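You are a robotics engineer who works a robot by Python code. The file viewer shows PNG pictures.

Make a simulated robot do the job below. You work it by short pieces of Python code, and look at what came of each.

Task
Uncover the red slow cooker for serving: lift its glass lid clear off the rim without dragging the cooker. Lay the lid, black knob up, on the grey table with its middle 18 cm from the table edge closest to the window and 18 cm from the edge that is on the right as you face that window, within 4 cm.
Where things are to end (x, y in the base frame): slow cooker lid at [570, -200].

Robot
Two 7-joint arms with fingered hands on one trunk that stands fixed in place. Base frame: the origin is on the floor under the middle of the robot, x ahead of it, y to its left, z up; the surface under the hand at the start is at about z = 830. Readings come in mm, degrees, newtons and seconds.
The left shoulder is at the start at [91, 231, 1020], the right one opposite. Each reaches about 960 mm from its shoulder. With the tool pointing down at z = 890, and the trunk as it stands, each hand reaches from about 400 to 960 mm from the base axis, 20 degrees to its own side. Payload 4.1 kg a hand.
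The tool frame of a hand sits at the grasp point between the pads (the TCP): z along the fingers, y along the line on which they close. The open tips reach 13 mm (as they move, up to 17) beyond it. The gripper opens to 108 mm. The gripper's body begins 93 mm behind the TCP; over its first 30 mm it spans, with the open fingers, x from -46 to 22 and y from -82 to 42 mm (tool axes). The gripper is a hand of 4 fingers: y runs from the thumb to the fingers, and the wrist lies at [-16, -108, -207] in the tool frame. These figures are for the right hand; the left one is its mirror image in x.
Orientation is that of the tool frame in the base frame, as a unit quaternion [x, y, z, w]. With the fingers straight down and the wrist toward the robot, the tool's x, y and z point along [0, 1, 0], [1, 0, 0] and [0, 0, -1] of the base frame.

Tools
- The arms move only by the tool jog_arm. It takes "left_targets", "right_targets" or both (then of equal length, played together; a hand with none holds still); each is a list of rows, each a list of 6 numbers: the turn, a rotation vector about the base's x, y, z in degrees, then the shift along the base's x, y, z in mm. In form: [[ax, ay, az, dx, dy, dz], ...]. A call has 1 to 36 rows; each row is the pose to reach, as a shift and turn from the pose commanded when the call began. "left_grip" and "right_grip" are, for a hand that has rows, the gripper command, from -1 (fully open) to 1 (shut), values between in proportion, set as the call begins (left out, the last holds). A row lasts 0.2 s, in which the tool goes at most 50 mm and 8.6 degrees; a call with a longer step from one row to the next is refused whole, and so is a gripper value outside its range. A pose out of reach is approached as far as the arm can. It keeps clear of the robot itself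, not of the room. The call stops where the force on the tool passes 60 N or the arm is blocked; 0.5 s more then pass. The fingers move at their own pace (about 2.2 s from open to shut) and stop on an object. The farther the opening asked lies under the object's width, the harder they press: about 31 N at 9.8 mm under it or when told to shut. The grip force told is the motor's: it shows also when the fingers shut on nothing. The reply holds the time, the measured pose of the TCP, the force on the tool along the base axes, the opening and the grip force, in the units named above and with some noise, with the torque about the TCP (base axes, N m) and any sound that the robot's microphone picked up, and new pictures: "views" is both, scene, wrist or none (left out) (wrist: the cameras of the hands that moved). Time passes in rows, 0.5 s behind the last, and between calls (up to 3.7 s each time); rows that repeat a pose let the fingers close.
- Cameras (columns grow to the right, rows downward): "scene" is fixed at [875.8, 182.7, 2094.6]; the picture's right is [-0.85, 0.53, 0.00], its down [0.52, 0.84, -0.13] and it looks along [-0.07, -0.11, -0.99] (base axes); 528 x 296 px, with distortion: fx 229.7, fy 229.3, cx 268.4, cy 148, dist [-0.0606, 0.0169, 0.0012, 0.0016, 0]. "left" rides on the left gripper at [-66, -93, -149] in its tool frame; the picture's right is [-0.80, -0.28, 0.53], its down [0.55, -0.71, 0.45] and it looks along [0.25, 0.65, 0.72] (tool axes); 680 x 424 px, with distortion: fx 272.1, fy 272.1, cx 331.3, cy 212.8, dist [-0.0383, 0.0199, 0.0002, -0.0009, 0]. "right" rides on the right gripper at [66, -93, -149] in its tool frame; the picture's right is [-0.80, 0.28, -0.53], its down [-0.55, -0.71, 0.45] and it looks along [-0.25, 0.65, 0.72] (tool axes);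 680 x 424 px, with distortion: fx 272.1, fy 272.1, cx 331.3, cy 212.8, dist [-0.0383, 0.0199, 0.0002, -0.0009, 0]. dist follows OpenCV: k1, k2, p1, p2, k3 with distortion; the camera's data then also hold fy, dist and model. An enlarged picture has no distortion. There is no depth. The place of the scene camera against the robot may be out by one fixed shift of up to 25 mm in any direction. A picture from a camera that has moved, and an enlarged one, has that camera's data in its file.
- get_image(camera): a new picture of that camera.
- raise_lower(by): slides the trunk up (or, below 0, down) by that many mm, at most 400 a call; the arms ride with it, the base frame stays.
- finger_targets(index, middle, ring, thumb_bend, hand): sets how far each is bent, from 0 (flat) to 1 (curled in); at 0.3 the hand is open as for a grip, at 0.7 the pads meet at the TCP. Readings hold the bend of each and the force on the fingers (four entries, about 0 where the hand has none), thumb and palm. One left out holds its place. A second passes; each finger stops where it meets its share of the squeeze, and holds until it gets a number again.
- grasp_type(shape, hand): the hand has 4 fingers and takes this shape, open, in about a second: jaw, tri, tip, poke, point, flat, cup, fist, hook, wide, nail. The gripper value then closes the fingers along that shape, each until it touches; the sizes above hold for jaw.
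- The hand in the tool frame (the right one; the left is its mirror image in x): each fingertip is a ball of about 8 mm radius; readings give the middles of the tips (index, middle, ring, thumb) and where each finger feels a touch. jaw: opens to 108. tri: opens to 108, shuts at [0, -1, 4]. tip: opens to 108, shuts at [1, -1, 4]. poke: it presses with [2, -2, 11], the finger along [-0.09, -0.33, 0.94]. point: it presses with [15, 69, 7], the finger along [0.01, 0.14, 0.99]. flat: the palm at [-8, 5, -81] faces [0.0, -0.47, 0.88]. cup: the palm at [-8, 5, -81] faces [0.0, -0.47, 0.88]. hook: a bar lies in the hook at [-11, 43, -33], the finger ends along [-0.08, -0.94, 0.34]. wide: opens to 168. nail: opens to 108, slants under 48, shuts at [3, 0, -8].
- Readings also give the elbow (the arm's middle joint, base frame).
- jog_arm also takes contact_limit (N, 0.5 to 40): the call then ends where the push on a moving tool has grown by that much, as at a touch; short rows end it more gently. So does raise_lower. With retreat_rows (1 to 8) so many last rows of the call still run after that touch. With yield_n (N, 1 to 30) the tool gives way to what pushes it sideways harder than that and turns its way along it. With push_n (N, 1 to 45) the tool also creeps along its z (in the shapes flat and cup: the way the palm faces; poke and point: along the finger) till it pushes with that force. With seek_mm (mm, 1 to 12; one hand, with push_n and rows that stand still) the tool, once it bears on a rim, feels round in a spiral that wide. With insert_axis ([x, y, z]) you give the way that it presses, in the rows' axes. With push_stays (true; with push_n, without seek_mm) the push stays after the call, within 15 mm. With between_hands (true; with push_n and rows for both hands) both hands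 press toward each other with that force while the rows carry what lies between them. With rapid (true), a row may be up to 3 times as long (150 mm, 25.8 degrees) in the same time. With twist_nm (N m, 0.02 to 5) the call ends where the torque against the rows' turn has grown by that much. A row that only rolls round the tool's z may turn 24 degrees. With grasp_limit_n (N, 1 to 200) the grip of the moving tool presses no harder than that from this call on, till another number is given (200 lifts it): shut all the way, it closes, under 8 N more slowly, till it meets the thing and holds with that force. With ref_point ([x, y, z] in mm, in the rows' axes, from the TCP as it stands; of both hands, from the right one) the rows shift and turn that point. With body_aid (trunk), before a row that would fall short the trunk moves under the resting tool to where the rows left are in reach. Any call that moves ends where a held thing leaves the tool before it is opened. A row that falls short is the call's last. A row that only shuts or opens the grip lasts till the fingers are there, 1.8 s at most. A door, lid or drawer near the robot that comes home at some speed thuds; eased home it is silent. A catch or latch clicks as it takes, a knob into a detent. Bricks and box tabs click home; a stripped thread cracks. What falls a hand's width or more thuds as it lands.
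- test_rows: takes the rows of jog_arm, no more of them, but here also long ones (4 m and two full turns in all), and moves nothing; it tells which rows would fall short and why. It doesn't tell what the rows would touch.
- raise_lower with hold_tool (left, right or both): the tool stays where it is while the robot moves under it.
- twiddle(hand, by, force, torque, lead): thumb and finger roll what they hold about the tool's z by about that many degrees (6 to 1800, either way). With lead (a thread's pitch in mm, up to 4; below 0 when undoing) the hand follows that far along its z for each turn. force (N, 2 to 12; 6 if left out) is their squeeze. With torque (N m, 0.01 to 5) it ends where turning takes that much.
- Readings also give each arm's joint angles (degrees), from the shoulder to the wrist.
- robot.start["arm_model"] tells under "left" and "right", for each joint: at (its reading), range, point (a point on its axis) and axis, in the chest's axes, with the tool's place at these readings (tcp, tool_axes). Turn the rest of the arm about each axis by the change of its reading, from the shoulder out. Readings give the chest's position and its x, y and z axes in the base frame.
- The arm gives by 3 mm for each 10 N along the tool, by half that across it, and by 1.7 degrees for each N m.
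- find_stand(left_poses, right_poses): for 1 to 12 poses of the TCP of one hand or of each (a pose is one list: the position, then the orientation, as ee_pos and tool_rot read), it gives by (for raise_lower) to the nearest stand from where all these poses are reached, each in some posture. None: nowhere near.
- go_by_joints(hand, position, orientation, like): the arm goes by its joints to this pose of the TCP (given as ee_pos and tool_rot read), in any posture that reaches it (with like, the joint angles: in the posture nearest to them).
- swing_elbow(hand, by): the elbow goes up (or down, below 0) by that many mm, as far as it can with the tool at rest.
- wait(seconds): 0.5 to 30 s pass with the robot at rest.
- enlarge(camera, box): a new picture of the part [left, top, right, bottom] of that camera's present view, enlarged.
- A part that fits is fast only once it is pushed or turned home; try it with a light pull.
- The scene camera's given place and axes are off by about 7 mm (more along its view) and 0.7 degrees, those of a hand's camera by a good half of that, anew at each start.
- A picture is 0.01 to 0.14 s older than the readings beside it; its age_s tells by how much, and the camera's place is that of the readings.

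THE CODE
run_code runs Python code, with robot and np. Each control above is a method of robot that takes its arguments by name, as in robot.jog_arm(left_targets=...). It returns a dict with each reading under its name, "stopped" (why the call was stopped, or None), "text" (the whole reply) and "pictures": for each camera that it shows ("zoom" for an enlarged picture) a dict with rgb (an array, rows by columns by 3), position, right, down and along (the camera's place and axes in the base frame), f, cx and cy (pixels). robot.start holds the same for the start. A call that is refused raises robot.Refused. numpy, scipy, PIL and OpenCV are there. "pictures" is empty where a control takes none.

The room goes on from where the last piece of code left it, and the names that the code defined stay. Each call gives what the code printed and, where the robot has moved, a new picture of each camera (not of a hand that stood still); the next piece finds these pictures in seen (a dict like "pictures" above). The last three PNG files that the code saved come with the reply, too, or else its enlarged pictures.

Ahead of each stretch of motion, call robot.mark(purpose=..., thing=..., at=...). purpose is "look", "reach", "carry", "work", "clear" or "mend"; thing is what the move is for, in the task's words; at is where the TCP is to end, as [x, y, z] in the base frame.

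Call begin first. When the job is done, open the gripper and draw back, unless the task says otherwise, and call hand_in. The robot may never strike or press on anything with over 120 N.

Request:
begin()

```text
The code runs in /workdir/runs/start0.
time_s: 0.0
left_ee_pos: [632.4, 161.0, 1232.1]
left_tool_rot: [0.707, 0.707, -0.001, 0.0]
left_contact_force: [-0.4, 0.2, -0.3]
left_wrist_torque: [-0.02, -0.01, 0.05]
left_opening: 107.5
left_grip_force: 0.1
left_shape: jaw
left_bend: [0.3, 0.3, 0.3, 0.3]
left_finger forces: [0.0, 0.0, 0.1, 0.0, 0.0, 0.0]
left_fingertips: [[-9.1, 61.5, 3.8], [10.1, 61.3, 4.2], [27.7, 62.3, 0.1], [7.5, -61.3, 2.5]]
left_joint angles: [105.9, 49.8, -39.9, 89.3, 77.7, -115.5, 56.9]
left_elbow: [407.8, 377.4, 1187.0]
right_ee_pos: [507.5, -317.0, 1178.0]
right_tool_rot: [0.707, 0.707, 0.0, -0.001]
right_contact_force: [0.1, 0.2, 0.1]
right_wrist_torque: [0.01, 0.01, 0.0]
right_opening: 107.6
right_grip_force: 0.0
right_shape: jaw
right_bend: [0.3, 0.3, 0.3, 0.3]
right_finger forces: [0.1, 0.0, 0.0, 0.1, 0.0, 0.0]
right_fingertips: [[9.3, 61.4, 3.9], [-9.7, 61.7, 3.9], [-27.7, 62.0, -0.5], [-7.1, -61.4, 2.1]]
right_joint angles: [92.6, 78.1, -29.1, 92.9, -93.2, 113.2, -144.7]
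right_elbow: [291.7, -531.7, 1145.7]
trunk travel left (down, up): [-500.0, 440.0]
chest position: [3.5, -1.0, 992.6]
chest axes: [[1.0, -0.0004, -0.004], [0.0004, 1.0, 0.0008], [0.004, -0.0008, 1.0]]
at 0 s; pictures: scene, right, left
```

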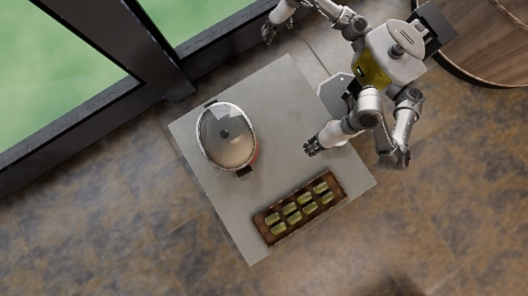

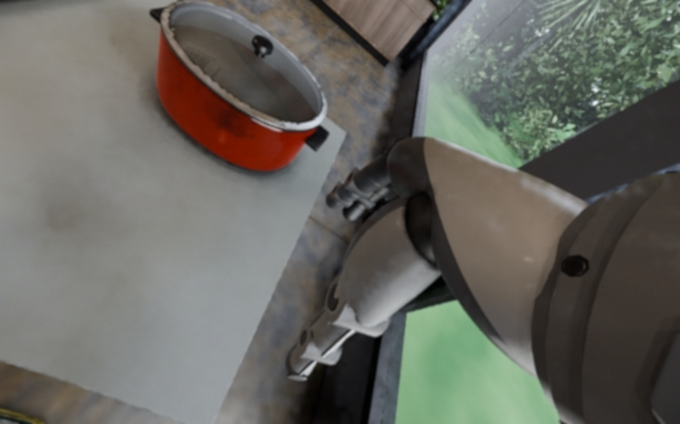

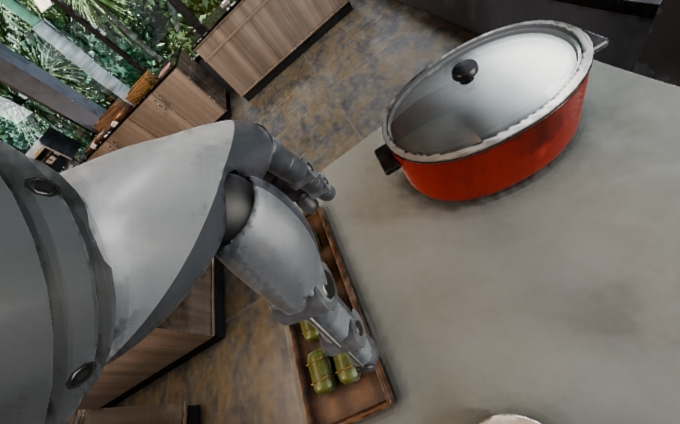

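```python
import numpy as np, cv2
from PIL import Image
print(robot.start.keys())
for k,p in robot.start['pictures'].items():
    print(k,{a:(b if a!='rgb' else b.shape) for a,b in p.items()})
z1=robot.enlarge(camera='scene',box=[150,40,400,280])
z2=robot.enlarge(camera='scene',box=[180,90,280,190])
for z in (z1,z2):
    print({a:(b if a!='rgb' else b.shape) for a,b in z['pictures']['zoom'].items()})
print(robot.start['arm_model'])
```

```text
dict_keys(['stopped', 'text', 'time_s', 'left_ee_pos', 'left_tool_rot', 'left_contact_force', 'left_wrist_torque', 'left_opening', 'left_grip_force', 'left_shape', 'left_bend', 'left_finger forces', 'left_fingertips', 'left_joint angles', 'left_elbow', 'right_ee_pos', 'right_tool_rot', 'right_contact_force', 'right_wrist_torque', 'right_opening', 'right_grip_force', 'right_shape', 'right_bend', 'right_finger forces', 'right_fingertips', 'right_joint angles', 'right_elbow', 'trunk travel left (down, up)', 'chest position', 'chest axes', 'pictures', 'arm_model'])
scene {'position': array([ 875.8,  182.7, 2094.6]), 'right': array([-0.849 ,  0.5284,  0.    ]), 'down': array([ 0.5237,  0.8414, -0.1337]), 'along': array([-0.0707, -0.1135, -0.991 ]), 'f': 229.7, 'cx': 268.4, 'cy': 148.0, 'fy': 229.3, 'dist': array([-0.0606,  0.0169,  0.0012,  0.0016,  0.    ]), 'model': 'radial', 'age_s': 0.047, 'rgb': (296, 528, 3)}
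right {'position': array([ 415.4, -249.6, 1325.5]), 'right': array([ 0.2832, -0.7986,  0.531 ]), 'down': array([-0.7067, -0.5481, -0.4474]), 'along': array([ 0.6483, -0.2486, -0.7196]), 'f': 272.1, 'cx': 331.3, 'cy': 212.8, 'fy': 272.1, 'dist': array([-0.0383,  0.0199,  0.0002, -0.0009,  0.    ]), 'model': 'radial', 'age_s': 0.046, 'rgb': (424, 680, 3)}
left {'position': array([ 539.7,   95.6, 1380.8]), 'right': array([-0.2831, -0.7976, -0.5328]), 'down': array([-0.7061,  0.5493, -0.447 ]), 'along': array([ 0.6491,  0.2497, -0.7186]), 'f': 272.1, 'cx': 331.3, 'cy': 212.8, 'fy': 272.1, 'dist': array([-0.0383,  0.0199,  0.0002, -0.0009,  0.    ]), 'model': 'radial', 'age_s': 0.026, 'rgb': (424, 680, 3)}
{'position': array([ 875.8,  182.7, 2094.6]), 'right': array([-0.849 ,  0.5284,  0.    ]), 'down': array([ 0.5237,  0.8414, -0.1337]), 'along': array([-0.0707, -0.1135, -0.991 ]), 'f': 274.4, 'cx': 256.2, 'cy': 133.2, 'age_s': 0.047, 'rgb': (296, 528, 3)}
{'position': array([ 875.8,  182.7, 2094.6]), 'right': array([-0.849 ,  0.5284,  0.    ]), 'down': array([ 0.5237,  0.8414, -0.1337]), 'along': array([-0.0707, -0.1135, -0.991 ]), 'f': 670.5, 'cx': 378.0, 'cy': 172.1, 'age_s': 0.047, 'rgb': (296, 528, 3)}
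{'left': {'at': [105.87, 49.85, -39.9, 89.27, 77.72, -115.47, 56.91], 'range': [[-66.0, 170.0], [-23.0, 147.0], [-147.0, 147.0], [2.0, 144.0], [-164.0, 164.0], [-115.0, 115.0], [-172.0, 172.0]], 'point': [[66.0, 166.5, 0.4], [86.8, 231.9, 26.9], [179.7, 283.4, 70.8], [400.1, 379.4, 193.4], [439.4, 314.0, 273.0], [512.2, 180.0, 450.1], [545.5, 179.9, 406.4]], 'axis': [[0.0012, -0.9556, -0.2947], [-0.2771, -0.2835, 0.9181], [-0.8083, -0.4478, -0.3823], [0.5763, -0.4687, -0.6695], [-0.1308, 0.7557, -0.6417], [-0.6657, -0.5466, -0.508], [-0.607, 0.0007, 0.7947]], 'slides': [False, False, False, False, False, False, False], 'tcp': [621.7, 163.6, 243.9], 'tool_axes': [[-0.0003, 1.0, -0.0011], [1.0, 0.0003, 0.0065], [0.0065, -0.0011, -1.0]]}, 'right': {'at': [92.58, 78.08, -29.09, 92.9, -93.21, 113.21, -144.71], 'range': [[-66.0, 170.0], [-23.0, 147.0], [-147.0, 147.0], [2.0, 144.0], [-164.0, 164.0], [-115.0, 115.0], [-172.0, 172.0]], 'point': [[66.0, -164.8, 0.7], [87.7, -231.7, 22.6], [143.4, -326.8, 54.9], [285.4, -533.2, 155.2], [338.9, -502.4, 246.4], [389.1, -329.9, 396.0], [422.5, -329.9, 352.3]], 'axis': [[-0.0012, -0.9551, 0.2963], [0.0489, -0.296, -0.9539], [0.4849, -0.828, 0.2818], [-0.7868, -0.2723, 0.5538], [0.3568, 0.5315, 0.7683], [-0.4587, 0.8161, -0.3515], [0.6074, -0.0008, -0.7944]], 'slides': [False, False, False, False, False, False, False], 'tcp': [498.8, -313.9, 189.8], 'tool_axes': [[0.0003, 1.0, -0.0008], [1.0, -0.0003, 0.007], [0.007, -0.0008, -1.0]]}}
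at 0 s; pictures: 002_zoom.png, 003_zoom.png
```

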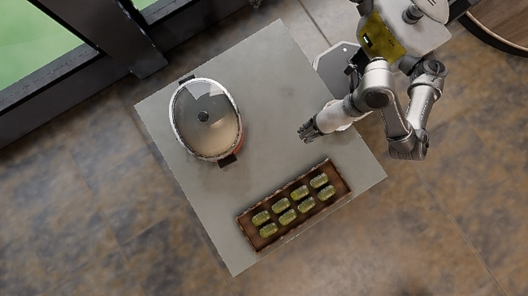

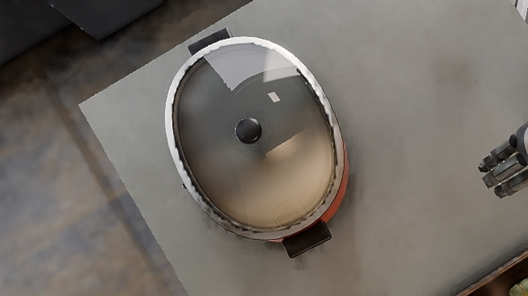

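```python
def ray(p,u,v):
    if 'dist' in p and p['dist'] is not None:
        K=np.array([[p['f'],0,p['cx']],[0,p.get('fy',p['f']),p['cy']],[0,0,1.]])
        x,y=cv2.undistortPoints(np.array([[[u,v]]],float),K,np.array(p['dist'],float))[0,0]
    else:
        x,y=(u-p['cx'])/p['f'],(v-p['cy'])/p['f']
    d=x*np.array(p['right'])+y*np.array(p['down'])+np.array(p['along'])
    return np.array(p['position'],float),d/np.linalg.norm(d)
def onz(p,u,v,z):
    o,d=ray(p,u,v); return o+d*(z-o[2])/d[2]
def tri(rs):
    A=np.zeros((3,3));b=np.zeros(3)
    for o,d in rs:
        M=np.eye(3)-np.outer(d,d);A+=M;b+=M@o
    X=np.linalg.solve(A,b)
    return X,[np.linalg.norm(np.cross(X-o,d)) for o,d in rs]
def proj(p,X):
    X=np.atleast_2d(X)-p['position']
    c=np.stack([X@p['right'],X@p['down'],X@p['along']],1)
    K=np.array([[p['f'],0,p['cx']],[0,p.get('fy',p['f']),p['cy']],[0,0,1.]])
    return cv2.projectPoints(c,np.zeros(3),np.zeros(3),K,np.array(p.get('dist',np.zeros(5)),float))[0][:,0]
np.set_printoptions(precision=1,suppress=True)
P=robot.start['pictures']
Z1=z1['pictures']['zoom'];Z2=z2['pictures']['zoom']
for uv in [(280,18),(134,105),(233,277),(387,176)]:
    print(onz(Z1,*uv,830))
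print(tri([ray(Z2,248,130),ray(P['right'],262,45),ray(P['left'],465,70)]))
print(tri([ray(P['right'],262,45),ray(P['left'],465,70)]))
zr=robot.enlarge(camera='right',box=[140,0,360,180])['pictures']['zoom']
zl=robot.enlarge(camera='left',box=[360,0,630,210])['pictures']['zoom']
zl2=robot.enlarge(camera='left',box=[425,40,505,100])['pictures']['zoom']
zr2=robot.enlarge(camera='right',box=[222,15,302,75])['pictures']['zoom']
```

```text
[ 383.1 -386.7  830. ]
[1203.9 -380.6  830. ]
[1204.2  519.7  830. ]
[383.7 519.7 830. ]
(array([ 939. , -102.8, 1037. ]), [np.float64(4.403364806565722), np.float64(9.632683021753374), np.float64(5.7788352463094785)])
(array([ 932.2, -100.5, 1040.4]), [np.float64(7.262263446198062), np.float64(7.262263446197983)])
at 0 s; pictures: 005_zoom.png, 006_zoom.png, 007_zoom.png
```

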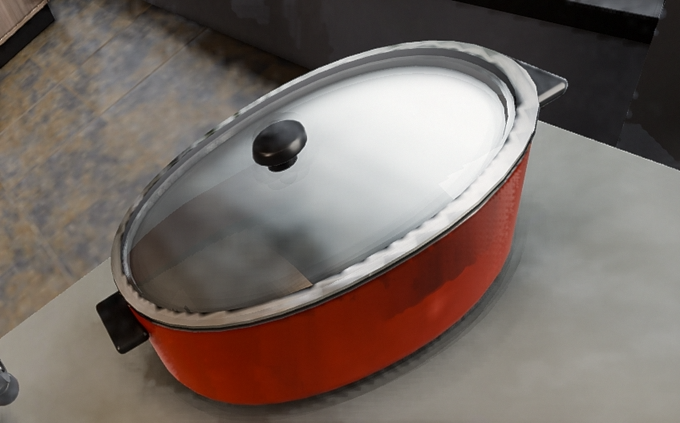

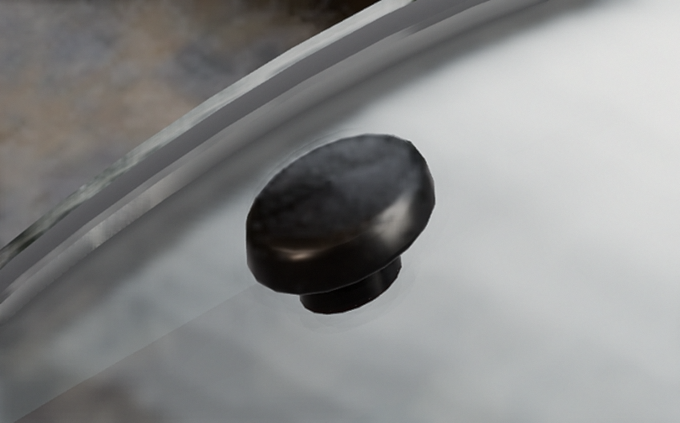

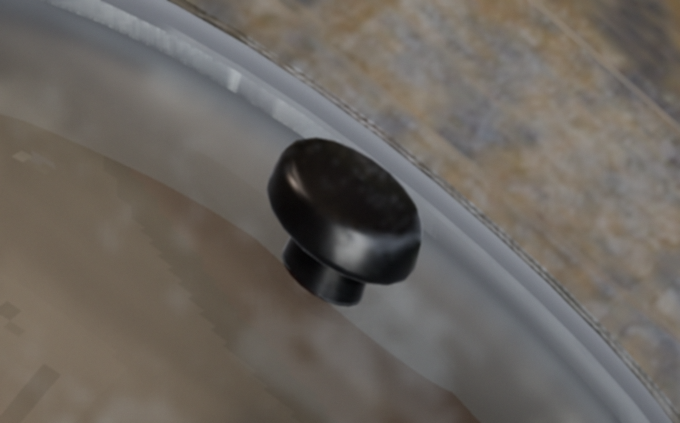

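```python
print(zl2['f'],zr2['f'])
# head centre
rs=[ray(zl2,341,213),ray(zr2,344,211),ray(Z2,248,130)]
print(tri(rs),tri(rs[:2]))
K=tri(rs)[0]
for z,w in((zl2,203),(zr2,168)):
    d=np.linalg.norm(K-z['position']);print(d,w*((K-z['position'])@z['along'])/z['f'])
print('scene dia',27*((K-Z2['position'])@Z2['along'])/Z2['f'])
# stem foot centre
rs=[ray(zl2,352,283),ray(zr2,323,273)]
print(tri(rs))
# table corners by hand cams
print(tri([ray(Z1,134,105),ray(P['right'],347,133)]), onz(P['right'],347,133,830))
for uv in [(347,133),(325,180),(215,422),(0,361),(150,410)]: print('R',onz(P['right'],*uv,830))
for uv in [(600,60),(679,85),(380,128),(322,170)]: print('L',onz(P['left'],*uv,830))
for nm,im in (('a',zr),('b',zl)):
    Image.fromarray(im['rgb']).resize((1360,848),Image.LANCZOS).save(f'{nm}.png')
z3=robot.enlarge(camera='scene',box=[190,95,265,180])['pictures']['zoom']
Image.fromarray(z3['rgb']).resize((1584,888),Image.LANCZOS).save('c.png')
```

```text
1847.8 1852.8
(array([ 939.1, -103. , 1037.1]), [np.float64(5.2282794946669755), np.float64(8.924962507722315), np.float64(4.169324700883068)]) (array([ 932.2, -100.8, 1040.5]), [np.float64(6.608201551629103), np.float64(6.608201551629359)])
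563.082783860218 50.163824862381276
615.5305747170329 46.29602664312524
scene dia 43.326729570630235
(array([ 933.8, -100.8, 1019.8]), [np.float64(5.706866753534448), np.float64(5.706866753534502)])
(array([1203.5, -375.7,  825.7]), [np.float64(6.279658045121942), np.float64(6.279658045121978)]) [1191.6 -368.4  830. ]
R [1191.6 -368.4  830. ]
R [ 946.8 -369.5  830. ]
R [ 405.1 -375.6  830. ]
R [ 390.  -118.6  830. ]
R [ 392.8 -289.   830. ]
L [ 963.1 -382.4  830. ]
L [ 825.5 -382.4  830. ]
L [1208.8   41.7  830. ]
L [1212.9  262.1  830. ]
at 0 s; pictures: a.png, b.png, c.png
```

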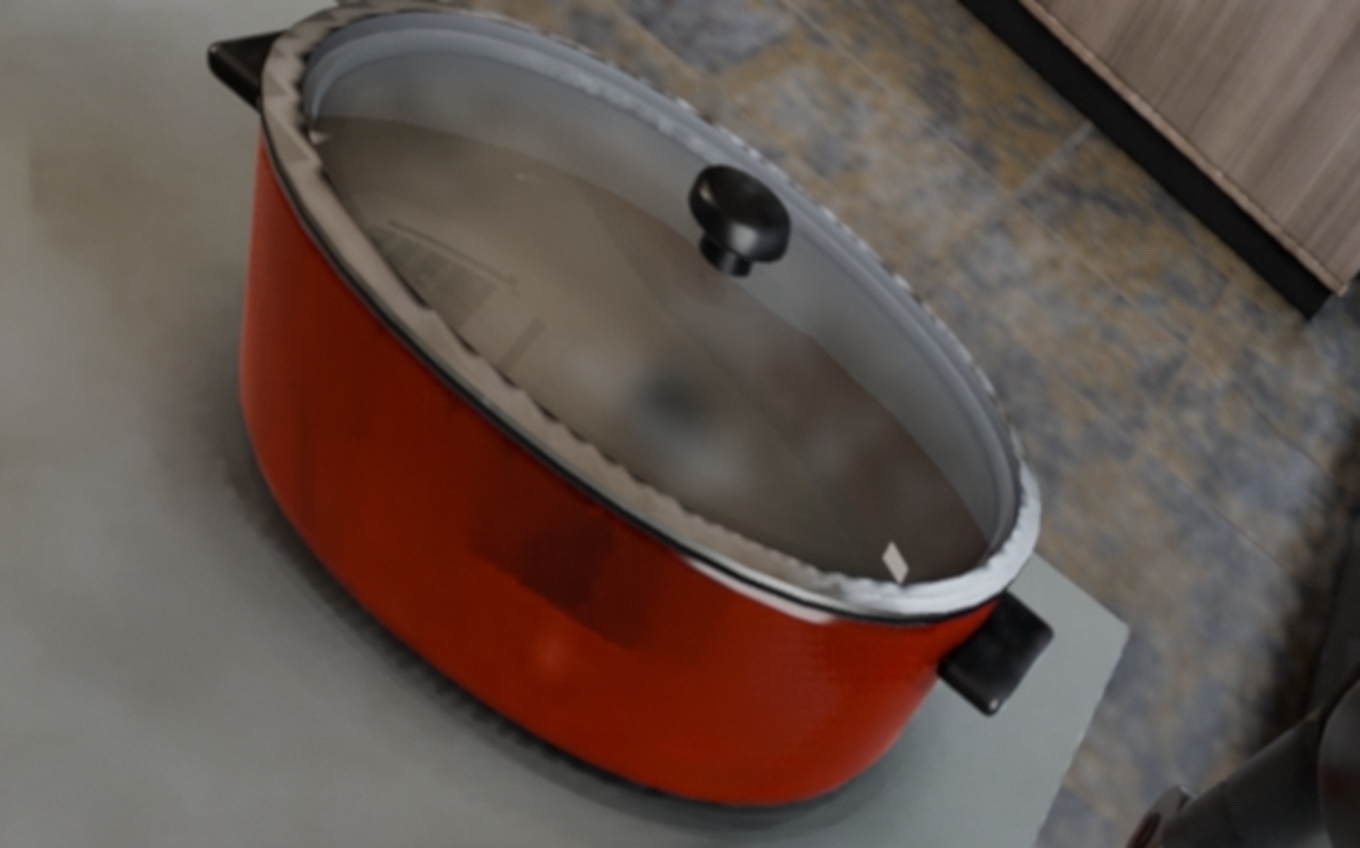

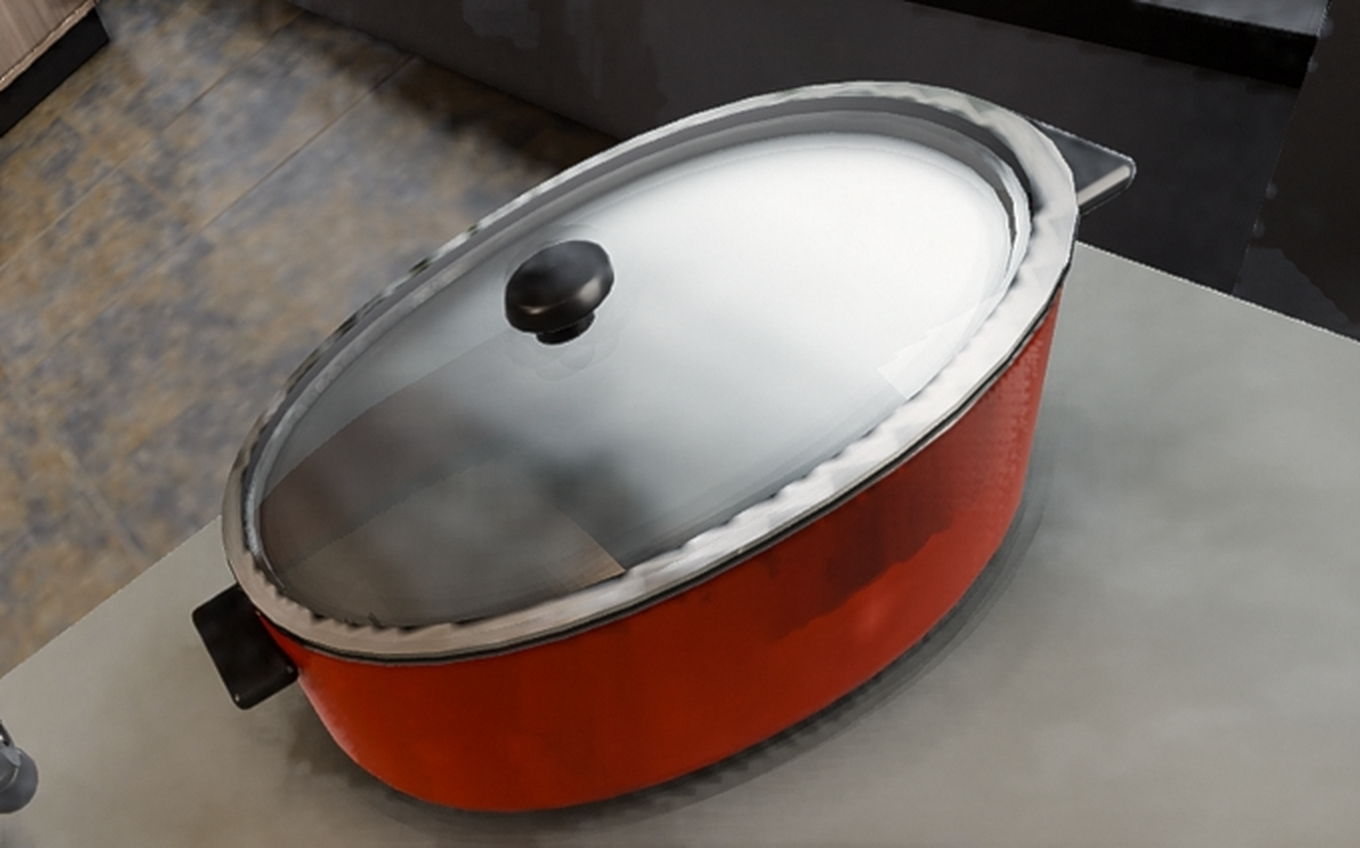

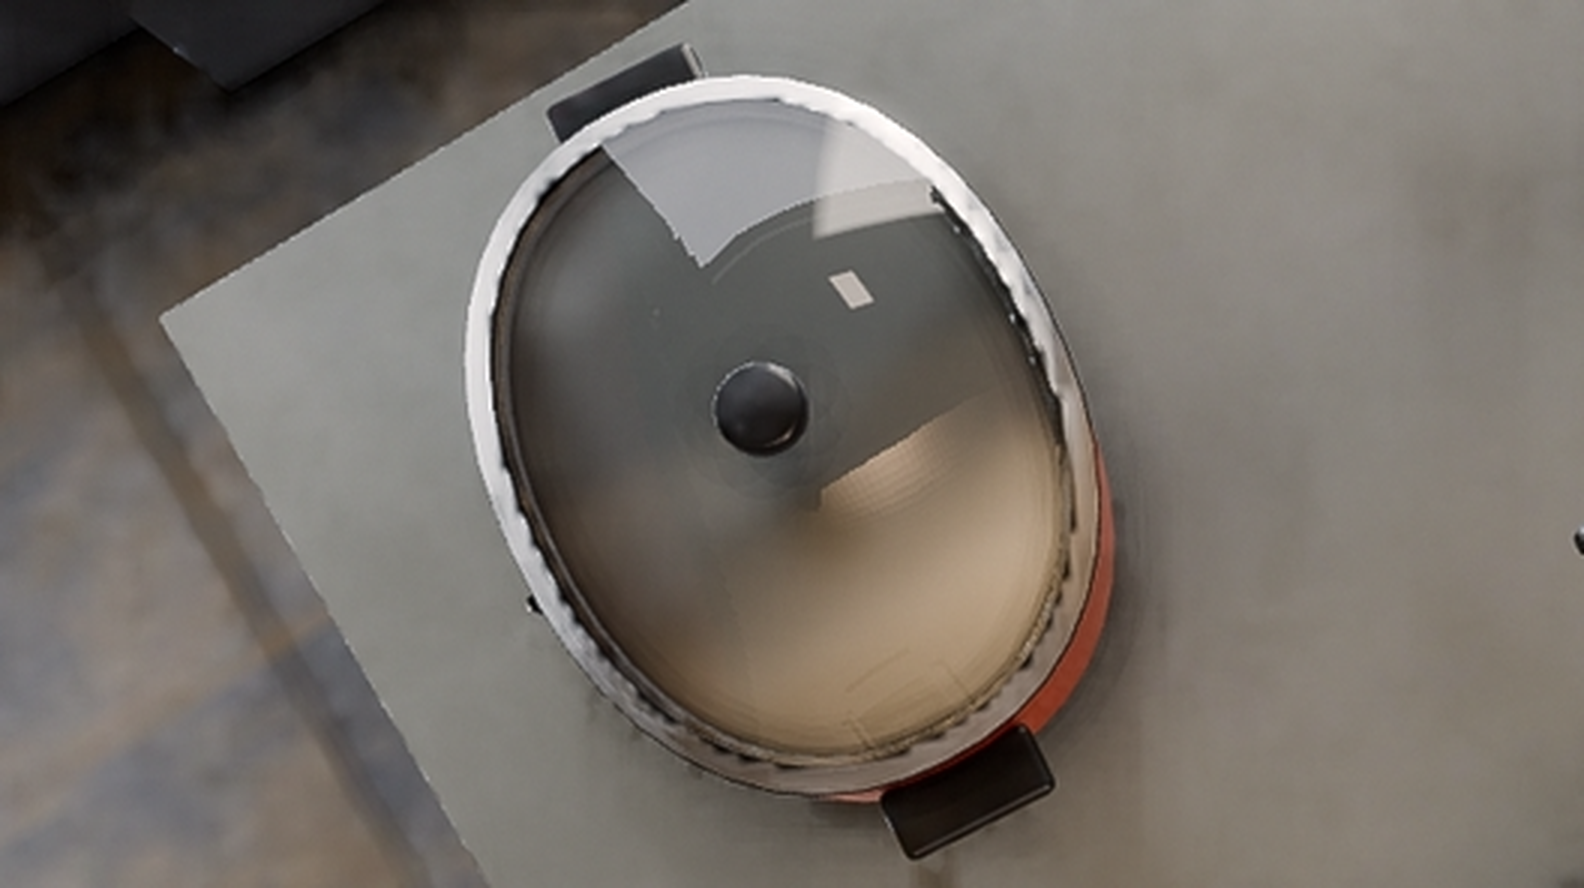

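```python
from scipy.optimize import least_squares
from scipy.spatial.transform import Rotation as R
S=np.array([(466,360),(480,260),(520,185),(580,130),(660,90),(745,75),(830,90),(900,128),(980,205),(1045,310),(1085,410),(1098,520),(1085,610),(1040,695),(960,760),(850,795),(750,790),(660,745),(580,665),(520,570),(480,465)])/3
L=np.array([(222,520),(235,460),(290,380),(400,280),(520,195),(650,132),(780,92),(870,81),(970,95),(1045,135),(1078,200),(1068,265),(1020,345),(930,435),(800,520),(650,595),(500,645),(400,655),(300,635),(240,580)])/2
Rr=np.array([(262,90),(280,35),(1040,510),(1020,570),(960,608),(890,615),(800,595),(700,555),(560,465),(430,355),(330,245),(275,150),(900,280),(800,185),(680,100),(560,40)])/2
for z in (970,980,990,1000,1010):
    print(z)
    for p,pts in((z3,S),(zl,L),(zr,Rr)):
        W=np.array([onz(p,*uv,z)[:2] for uv in pts],np.float32)
        print('  ',np.array(cv2.fitEllipse(W)[0]),np.array(cv2.fitEllipse(W)[1]),round(cv2.fitEllipse(W)[2],1))
p0=np.array(robot.start['right_ee_pos'])
for tgt in ([935,-101,1100],[935,-101,1035],[570,-200,890]):
    print(robot.test_rows(right_targets=[[0,0,0,*(np.array(tgt)-p0)]])['text'])
```

```text
970
   [ 942.8 -109.2] [285.  369.7] 174.9
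   [ 968.8 -118.7] [294.7 373.9] 174.4
   [959.9 -89.2] [288.6 370.2] 173.4
980
   [ 942.2 -106.6] [282.5 366.5] 174.9
   [ 958.3 -113.5] [287.5 364.8] 174.4
   [944.6 -93.7] [280.5 359.8] 173.4
990
   [ 941.6 -104. ] [279.9 363.2] 174.9
   [ 947.9 -108.3] [280.4 355.7] 174.4
   [929.3 -98.2] [272.3 349.4] 173.4
1000
   [ 941.  -101.4] [277.4 359.9] 174.9
   [ 937.4 -103.1] [273.2 346.6] 174.4
   [ 914.  -102.8] [264.2 339. ] 173.4
1010
   [940.4 -98.8] [274.8 356.6] 174.9
   [927.  -97.9] [266.  337.5] 174.4
   [ 898.6 -107.3] [256.1 328.5] 173.4
right hand would fall short: row 1 (row 1: joint 7 at its end (1 is at the shoulder); short by 108.0 mm and 0.0 degrees; no clear posture reaches the last pose from here; with body_aid the robot looks for a place from which the rows are in reach)
right fingertips at the last pose, as now bent (base frame): [[995.0, -90.0, 1097.0], [996.0, -109.0, 1097.0], [996.0, -127.0, 1101.0], [873.0, -106.0, 1099.0]]
right hand would fall short: row 1 (row 1: joint 7 at its end (1 is at the shoulder); short by 80.0 mm and 0.0 degrees; no clear posture reaches the last pose from here; it does with the tool turned by [0.0, -30.0, 0.0] degrees about the base axes; with body_aid the robot looks for a place from which the rows are in reach)
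right fingertips at the last pose, as now bent (base frame): [[995.0, -90.0, 1032.0], [996.0, -109.0, 1032.0], [996.0, -127.0, 1036.0], [873.0, -106.0, 1034.0]]
every row is in reach
right fingertips at the last pose, as now bent (base frame): [[630.0, -189.0, 887.0], [631.0, -208.0, 887.0], [631.0, -226.0, 891.0], [508.0, -205.0, 889.0]]
at 0 s; pictures: scene
```

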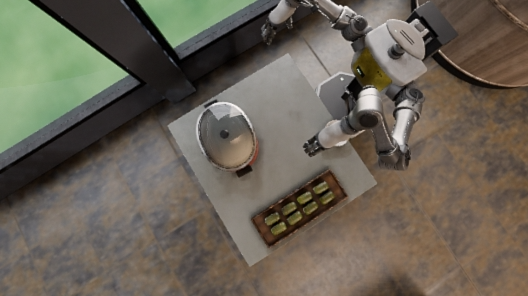

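```python
q0=R.from_quat([0.70711,0.70711,0,0])
def quat(pitch=0,yaw=0,roll=0):
    return (R.from_euler('z',yaw,degrees=True)*R.from_euler('y',-pitch,degrees=True)*R.from_euler('x',roll,degrees=True)*q0).as_quat()
for pitch in (0,10,20,30):
  for yaw in (0,20,40):
    q=list(quat(pitch,yaw))
    try:
        r=robot.find_stand(right_poses=[[937,-102,1100]+q,[937,-102,1035]+q,[570,-200,1080]+q,[570,-200,880]+q])
        print(pitch,yaw,r['text'][:200])
    except Exception as e: print(pitch,yaw,e)
```

```text
0 0 by: None
0 20 by: None
0 40 by: None
10 0 by: None
10 20 by: None
10 40 by: None
20 0 by: 200.0
20 20 by: None
20 40 by: None
30 0 by: 100.0
30 20 by: 100.0
30 40 by: None
at 0 s; pictures: scene
```

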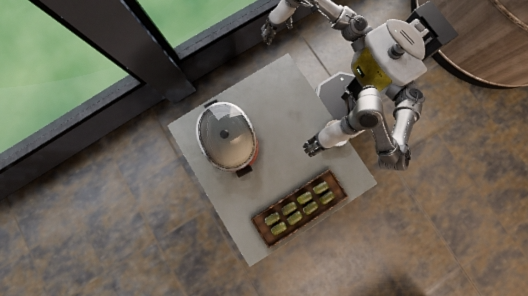

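```python
for pitch in (0,10,20,30):
  for yaw in (-20,0,20):
    q=list(quat(pitch,yaw))
    out=[]
    for pos in ([937,-102,1100],[937,-102,1035],[570,-200,1080],[570,-200,880]):
        out.append(robot.find_stand(right_poses=[pos+q]).get('by'))
    print(pitch,yaw,out)
AM=robot.start['arm_model']['right']
CP=np.array(robot.start['chest position']);CA=np.array(robot.start['chest axes']).T
def fk(qj,dz=0,full=False):
    T=np.eye(4);pts=[]
    for i in range(7):
        a=np.array(AM['axis'][i]);a/=np.linalg.norm(a);p=np.array(AM['point'][i])
        pts.append(T[:3,:3]@p+T[:3,3])
        Rm=R.from_rotvec(a*np.radians(qj[i]-AM['at'][i])).as_matrix()
        Ti=np.eye(4);Ti[:3,:3]=Rm;Ti[:3,3]=p-Rm@p
        T=T@Ti
    tcp=T[:3,:3]@np.array(AM['tcp'])+T[:3,3]
    Rt=T[:3,:3]@np.array(AM['tool_axes']).T
    if full: return [CA@p+CP+[0,0,dz] for p in pts]
    return CA@tcp+CP+[0,0,dz],CA@Rt
print(fk(robot.start['right_joint angles']),fk(robot.start['right_joint angles'],full=True))
```

```text
0 -20 [None, None, 0.0, 0.0]
0 0 [None, None, 0.0, 0.0]
0 20 [None, None, 0.0, 0.0]
10 -20 [None, None, 0.0, 0.0]
10 0 [None, None, 0.0, 0.0]
10 20 [None, None, 0.0, 0.0]
20 -20 [None, None, 0.0, 0.0]
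20 0 [200.0, 100.0, 0.0, 0.0]
20 20 [None, 200.0, 0.0, 0.0]
30 -20 [200.0, 100.0, 0.0, 0.0]
30 0 [200.0, 100.0, 0.0, 0.0]
30 20 [200.0, 100.0, 0.0, 0.0]
(array([ 502.9, -315.3, 1180.3]), array([[ 0.,  1.,  0.],
       [ 1., -0.,  0.],
       [ 0.,  0., -1.]])) [array([  69.4, -165.8,  992.9]), array([  91.2, -232.8, 1014.7]), array([ 147. , -327.9, 1046.7]), array([ 289.2, -534.5, 1146.3]), array([ 343. , -503.8, 1237.3]), array([ 393.9, -331.4, 1386.9]), array([ 427.1, -331.4, 1343.1])]
at 0 s; pictures: scene
```

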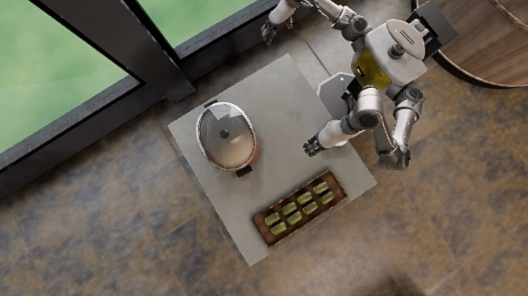

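```python
def rect(p,X,half=50,px=8):
    a=X-p['position'];a/=np.linalg.norm(a)
    r=np.cross(a,[0,0,1.]);r/=np.linalg.norm(r);d=np.cross(a,r)
    n=2*half*px
    g=(np.arange(n)-n/2)/px
    U,V=np.meshgrid(g,g)
    W=X+U[...,None]*r+V[...,None]*d
    uv=proj(p,W.reshape(-1,3)).reshape(n,n,2).astype(np.float32)
    im=cv2.remap(p['rgb'],uv[...,0],uv[...,1],cv2.INTER_CUBIC)
    im=(255*(im/255.)**0.6).astype(np.uint8)
    for k in range(-half,half+1,10):
        c=int(n/2+k*px)
        cv2.line(im,(c,0),(c,n),(0,255,0) if k else (255,0,0),1);cv2.line(im,(0,c),(n,c),(0,255,0) if k else (255,0,0),1)
    print('elev',np.degrees(np.arcsin(-a[2])))
    return im
def closest(p,u,v,X):
    o,d=ray(p,u,v);return o+d*((X-o)@d)
Image.fromarray(np.hstack([rect(zl2,closest(zl2,341,213,K),40),rect(zr2,closest(zr2,344,211,K),40)])).save('a.png')
rng=np.array(AM['range'])
def ik(pos,q,dz,q0_,w=0.002):
    Rt=R.from_quat(q).as_matrix()
    def f(x):
        p,Rm=fk(x,dz)
        return np.r_[p-pos,R.from_matrix(Rm@Rt.T).as_rotvec()*200,w*(x-q0_)]
    s=least_squares(f,np.clip(q0_,rng[:,0]+1,rng[:,1]-1),bounds=(rng[:,0],rng[:,1]))
    return s.x,np.linalg.norm(s.fun[:6])
J0=np.array(robot.start['right_joint angles'])
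for pitch in (12,15,18,20,25):
  for yaw in (0,10):
    for dz in (150,200,250):
        x,e=ik(np.array([937,-102,1035.]),quat(pitch,yaw),dz,J0)
        print(pitch,yaw,dz,x,round(e,1))
```

```text
elev 37.10132538772608
elev 28.48223276437384
12 0 150 [  90.5   20.9  -47.    18.2 -126.9   51.8 -163.4] 0.0
12 0 200 [  86.4   20.4  -47.9   20.2 -128.4   48.7 -161.1] 0.0
12 0 250 [  83.2   18.7  -48.2   18.6 -129.4   44.5 -160.7] 0.0
12 10 150 [  92.7   26.4  -78.3   22.5  -89.7   43.1 -172. ] 7.1
12 10 200 [  89.3   25.2  -79.3   22.3  -89.8   39.5 -172. ] 5.5
12 10 250 [  85.8   23.6  -80.3   21.2  -89.8   35.5 -172. ] 6.0
15 0 150 [  88.    23.8  -48.5   26.9 -129.9   51.6 -157.3] 0.0
15 0 200 [  84.2   23.1  -49.3   28.  -131.7   48.4 -155.1] 0.0
15 0 250 [  81.    21.4  -49.8   26.6 -133.2   44.3 -154.2] 0.0
15 10 150 [  92.1   27.4  -78.3   24.3  -89.8   40.7 -172. ] 1.0
15 10 200 [  86.    25.6  -65.1   24.6 -103.5   40.1 -172. ] 0.0
15 10 250 [  85.1   24.5  -80.1   22.9  -90.1   32.9 -172. ] 0.3
18 0 150 [  86.1   25.9  -49.2   33.3 -133.1   50.8 -152.4] 0.0
18 0 200 [  82.5   25.   -50.    34.  -135.3   47.6 -150.1] 0.0
18 0 250 [  79.3   23.3  -50.7   32.6 -137.4   43.7 -148.6] 0.0
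18 10 150 [  84.    26.7  -45.2   31.3 -122.9   46.6 -170.2] 0.0
18 10 200 [  80.3   25.8  -46.    31.8 -124.2   42.9 -169.1] 0.0
18 10 250 [  77.1   24.1  -46.6   30.1 -124.9   38.5 -169.4] 0.0
20 0 150 [  85.1   27.   -49.6   36.9 -135.4   50.3 -149.4] 0.0
20 0 200 [  81.4   26.   -50.3   37.4 -137.9   47.1 -146.9] 0.0
20 0 250 [  78.3   24.4  -51.    36.  -140.4   43.2 -145.2] 0.0
20 10 150 [  82.8   27.9  -45.7   34.8 -124.6   45.3 -167.4] 0.0
20 10 200 [  79.2   27.   -46.6   35.1 -126.1   41.6 -166.2] 0.0
20 10 250 [  76.    25.3  -47.2   33.4 -127.    37.2 -166.2] 0.0
25 0 150 [  82.6   29.2  -49.9   44.5 -141.8   48.8 -142.3] 0.0
25 0 200 [  79.    28.   -50.5   44.7 -145.1   45.9 -139.6] 0.0
25 0 250 [  75.8   26.2  -51.    43.2 -148.5   42.3 -137.3] 0.0
25 10 150 [  80.1   30.4  -46.4   42.2 -129.4   42.  -160.8] 0.0
25 10 200 [  76.7   29.3  -47.3   42.1 -131.6   38.3 -159.1] 0.0
25 10 250 [  73.6   27.5  -48.2   40.2 -133.3   34.  -158.4] 0.0
at 0 s; pictures: a.png
```

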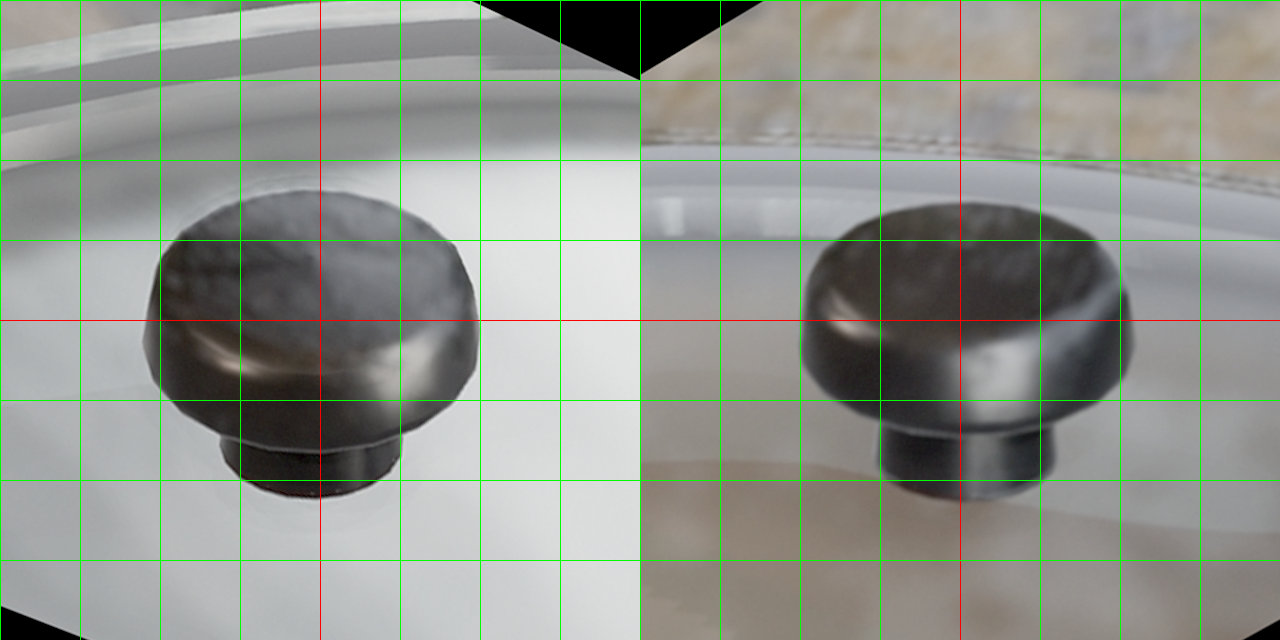

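```python
for uv in [(0,197),(100,135),(170,102),(196,92),(240,55),(265,40)]: print('wall foot',onz(P['scene'],*uv,0))
# roll>0 about base x at yaw 0: tool +x (base +y) goes up
for pitch,roll,yaw in [(0,25,-35),(0,30,-38),(0,35,-42),(4,28,-33),(5,25,-30),(5,30,-35),(0,30,-25),(0,35,-25),(8,25,-25)]:
    q=list(quat(pitch,yaw,roll))
    out=[robot.find_stand(right_poses=[pos+q]).get('by') for pos in ([937,-102,1100],[937,-102,1033],[570,-200,1080],[570,-200,880])]
    al=robot.find_stand(right_poses=[pos+q for pos in ([920,-102,1090],[937,-102,1033],[570,-200,1080],[570,-200,880])]).get('by')
    x,e=ik(np.array([937,-102,1033.]),q,200,J0)
    x2,e2=ik(np.array([570,-200,880.]),q,200,x)
    print(pitch,roll,yaw,out,al,x,round(e,1),x2,round(e2,1),fk(x2,200,True)[3])
```

```text
wall foot [ 3135.1 -1008.7     0. ]
wall foot [ 2030.7 -1019.1     0. ]
wall foot [1293.2 -936.8    0. ]
wall foot [1030.3 -888.7    0. ]
wall foot [ 474.6 -992.9    0. ]
wall foot [  179.9 -1000.9     0. ]
0 25 -35 [None, None, 0.0, 0.0] None [  86.4   20.6  -47.1   19.7 -131.    55.1 -118.7] 0.0 [  40.4   59.3  -44.7  124.1 -149.3   82.4  -72.7] 0.0 [ 294.2 -530.6 1065.4]
0 30 -38 [None, None, 0.0, 0.0] None [  82.9   23.7  -46.1   29.1 -134.7   55.6 -109.1] 0.0 [  37.    59.2  -42.7  125.8 -153.    81.   -68. ] 0.0 [ 281.  -534.2 1053.6]
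0 35 -42 [200.0, 100.0, 0.0, 0.0] 200.0 [  80.    25.4  -44.6   36.5 -139.9   56.1  -98.9] 0.0 [  33.9   58.4  -41.2  127.6 -157.8   81.2  -62.4] 0.0 [ 269.8 -534.4 1039.7]
4 28 -33 [None, 200.0, 0.0, 0.0] 200.0 [  81.8   24.6  -46.    31.9 -135.6   53.9 -113.8] 0.0 [  35.3   59.   -41.3  126.6 -155.4   79.5  -74.6] 0.0 [ 274.3 -535.3 1047.1]
5 25 -30 [None, None, 0.0, 0.0] None [  82.8   23.9  -46.6   29.4 -134.1   53.5 -119.2] 0.0 [  36.5   59.1  -42.   126.1 -154.3   79.7  -78.5] 0.0 [ 279.  -534.4 1051.3]
5 30 -35 [200.0, 100.0, 0.0, 0.0] 200.0 [  80.4   25.5  -45.6   35.9 -139.1   54.2 -108.5] 0.0 [  34.3   58.6  -41.4  127.7 -158.5   80.1  -71.7] 0.0 [ 270.9 -534.8 1041.8]
0 30 -25 [None, None, 0.0, 0.0] None [  81.9   23.9  -42.5   23.4 -122.1   49.8 -132.3] 0.0 [  26.4   56.9  -28.9  122.3 -146.1   70.3  -91.3] 0.0 [ 238.9 -538.1 1014.9]
0 35 -25 [None, None, 0.0, 0.0] None [  78.7   25.8  -40.6   28.4 -121.2   47.5 -130.2] 0.0 [  20.1   54.1  -22.6  122.  -146.2   66.   -94.5] 0.0 [ 211.9 -533.5  987.6]
8 25 -25 [200.0, 200.0, 0.0, 0.0] 200.0 [  80.6   25.6  -45.5   33.3 -133.7   50.6 -123.8] 0.0 [  31.5   58.4  -37.2  126.6 -156.2   75.4  -86. ] 0.0 [ 259.2 -537.6 1033.7]
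at 0 s; pictures: scene
```

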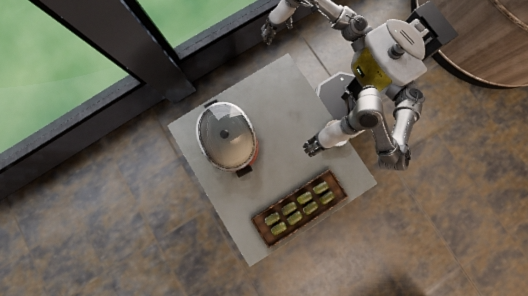

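```python
robot.mark(purpose='reach',thing='black knob of the slow cooker lid',at=[937,-102,1036])
r=robot.grasp_type(shape='tri',hand='right')
print(r['text'])
r=robot.raise_lower(by=180,hold_tool='right')
print(r['text'])
```

```text
time_s: 0.9
left_ee_pos: [632.1, 161.1, 1232.4]
left_tool_rot: [0.707, 0.707, -0.001, -0.001]
left_contact_force: [-0.4, -0.4, 1.1]
left_wrist_torque: [-0.01, 0.02, 0.01]
left_opening: 107.5
left_grip_force: 0.0
left_shape: jaw
left_bend: [0.3, 0.3, 0.3, 0.3]
left_finger forces: [0.1, 0.0, 0.0, 0.1, 0.1, 0.0]
left_fingertips: [[-9.1, 61.5, 3.8], [10.1, 61.3, 4.2], [27.7, 62.3, 0.1], [7.5, -61.3, 2.5]]
left_joint angles: [105.9, 49.8, -39.9, 89.2, 77.8, -115.5, 56.9]
left_elbow: [403.4, 377.1, 1185.6]
right_ee_pos: [507.7, -317.0, 1178.0]
right_tool_rot: [0.707, 0.707, 0.0, -0.001]
right_contact_force: [0.3, -0.4, -1.0]
right_wrist_torque: [0.01, 0.01, -0.01]
right_opening: 105.4
right_grip_force: 0.0
right_shape: tri
right_bend: [0.3, 0.3, 0.93, 0.31]
right_finger forces: [0.0, 0.0, 0.0, 0.1, 0.0, 0.0]
right_fingertips: [[9.8, 61.3, 4.1], [-9.7, 61.7, 3.9], [-28.6, -7.1, -57.8], [-7.1, -61.4, 2.1]]
right_joint angles: [92.6, 78.1, -29.1, 92.8, -93.2, 113.2, -144.7]
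right_elbow: [291.7, -531.7, 1145.7]
trunk travel left (down, up): [-500.0, 440.0]
chest position: [3.4, -1.0, 992.6]
chest axes: [[1.0, 0.0, -0.004], [0.0, 1.0, 0.0008], [0.004, -0.0008, 1.0]]
time_s: 4.2
left_ee_pos: [633.4, 161.4, 1411.0]
left_tool_rot: [0.707, 0.707, -0.001, -0.001]
left_contact_force: [1.0, 0.1, -0.3]
left_wrist_torque: [-0.02, 0.04, 0.0]
left_opening: 107.5
left_grip_force: 0.0
left_shape: jaw
left_bend: [0.3, 0.3, 0.3, 0.3]
left_finger forces: [0.0, 0.0, 0.0, 0.0, 0.0, 0.0]
left_fingertips: [[-9.1, 61.5, 3.8], [10.1, 61.3, 4.2], [27.7, 62.3, 0.1], [7.5, -61.3, 2.5]]
left_joint angles: [105.6, 49.8, -39.8, 89.6, 77.7, -115.5, 57.0]
left_elbow: [405.1, 375.9, 1365.0]
right_ee_pos: [508.1, -315.9, 1177.7]
right_tool_rot: [0.707, 0.707, 0.0, -0.001]
right_contact_force: [-0.5, -0.6, 0.0]
right_wrist_torque: [0.02, 0.01, -0.02]
right_opening: 105.4
right_grip_force: 0.1
right_shape: tri
right_bend: [0.3, 0.3, 0.95, 0.31]
right_finger forces: [0.0, 0.0, 0.0, 0.0, 0.0, 0.0]
right_fingertips: [[9.8, 61.3, 4.1], [-9.7, 61.7, 3.9], [-27.0, -7.8, -58.9], [-7.1, -61.4, 2.1]]
right_joint angles: [63.5, 87.5, -25.2, 115.7, -94.2, 91.2, -135.4]
right_elbow: [230.8, -587.9, 1257.0]
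trunk travel left (down, up): [-680.0, 260.0]
chest position: [4.8, -1.0, 1174.2]
chest axes: [[1.0, 0.0, -0.0039], [0.0, 1.0, 0.0009], [0.0039, -0.0009, 1.0]]
at 4 s; pictures: scene, left
```

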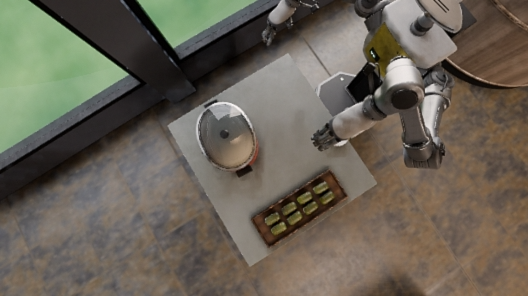

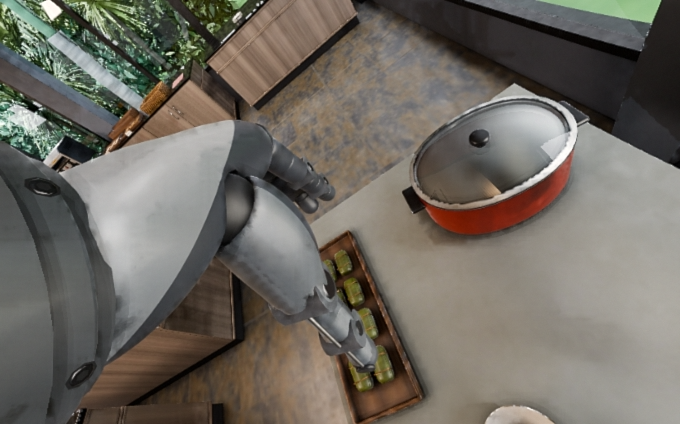

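```python
from scipy.spatial.transform import Slerp
cur_p=np.array(r['right_ee_pos']);cur_R=R.from_quat(r['right_tool_rot'])
def rows_for(ps,Rs,p0,R0):
    return [[*np.degrees((Ri*R0.inv()).as_rotvec()),*(np.array(pi)-p0)] for pi,Ri in zip(ps,Rs)]
def ease(n,a=0.25):
    t=np.linspace(0,1,401);v=np.minimum(1,np.minimum(t,1-t)/a);s=np.cumsum(v);s=(s-s[0])/(s[-1]-s[0])
    return np.interp(np.arange(1,n+1)/n,t,s)
def bez(ctrl,s):
    ctrl=np.array(ctrl,float);t=np.linspace(0,1,400)
    from math import comb
    n=len(ctrl)-1
    B=sum(comb(n,i)*((1-t)**(n-i)*t**i)[:,None]*ctrl[i] for i in range(n+1))
    Ls=np.r_[0,np.cumsum(np.linalg.norm(np.diff(B,axis=0),axis=1))];Ls/=Ls[-1]
    return np.stack([np.interp(s,Ls,B[:,k]) for k in range(3)],1)
RG=R.from_quat(quat(2,-40,35))
print(RG.as_matrix().round(2).tolist())
G=np.array([937,-102,1036.])
PRE=G+np.array([-28,-16,55])
s=ease(15)
ps=bez([cur_p,[800,-190,1170],PRE],s)
Rs=Slerp([0,1],R.concatenate([cur_R,RG]))(np.minimum(1,s*1.1))
rows=rows_for(ps,Rs,cur_p,cur_R)
print(np.linalg.norm(np.diff(np.array(rows)[:,3:],axis=0),axis=1))
more=rows_for([G,G+[0,0,50],G+[-200,-50,60],[570,-200,1050],[570,-200,880]],[RG]*5,cur_p,cur_R)
print(robot.test_rows(right_targets=rows+more)['text'])
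```

```text
[[0.51, 0.77, 0.39], [0.64, -0.64, 0.42], [0.57, 0.03, -0.82]]
[16.6 27.5 38.  40.9 40.9 40.9 40.9 40.9 40.9 40.9 37.7 27.1 16.2  5.3]
every row is in reach
right fingertips at the last pose, as now bent (base frame): [[622.0, -230.0, 886.0], [613.0, -244.0, 875.0], [526.0, -236.0, 914.0], [519.0, -163.0, 873.0]]
at 4 s; pictures: scene
```

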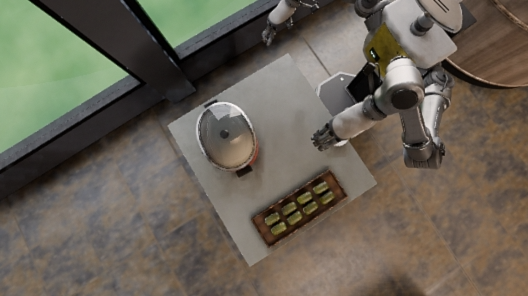

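```python
def show(r,h='right'):
    print('stopped',r['stopped'],'t',r['time_s'])
    for k in r:
        if k.startswith(h+'_') or k.startswith('sound') or k.startswith('chest p'): print(' ',k,r[k])
robot.mark(purpose='reach',thing='black knob of the slow cooker lid',at=list(PRE))
r=robot.jog_arm(right_targets=rows,right_grip=-0.35,views='both')
show(r)
cmd_p,cmd_R=PRE.copy(),RG
W1=r['pictures']['right']
uv=proj(W1,[937,-102,1038])[0];print(uv)
w1=robot.enlarge(camera='right',box=[int(uv[0]-90),int(uv[1]-60),int(uv[0]+90),int(uv[1]+60)])['pictures']['zoom']
```

```text
stopped None t 7.7
  right_ee_pos [908.9, -116.9, 1091.2]
  right_tool_rot [0.862, 0.408, 0.279, -0.112]
  right_contact_force [-0.1, 0.5, 0.3]
  right_wrist_torque [-0.01, 0.02, 0.02]
  right_opening 73.1
  right_grip_force 0.2
  right_shape tri
  right_bend [0.43, 0.43, 0.95, 0.43]
  right_finger forces [0.0, 0.0, 0.0, 0.1, 0.1, 0.0]
  right_fingertips [[8.6, 43.5, 4.6], [-10.3, 44.0, 3.5], [-27.0, -7.8, -58.9], [-5.1, -43.7, 2.6]]
  right_joint angles [80.3, 33.7, -41.9, 53.5, -139.4, 67.1, -97.8]
  right_elbow [465.4, -329.4, 1176.4]
  chest position [6.3, -0.3, 1170.7]
[304.8 281.1]
at 8 s; pictures: scene, right, 127_zoom.png
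```

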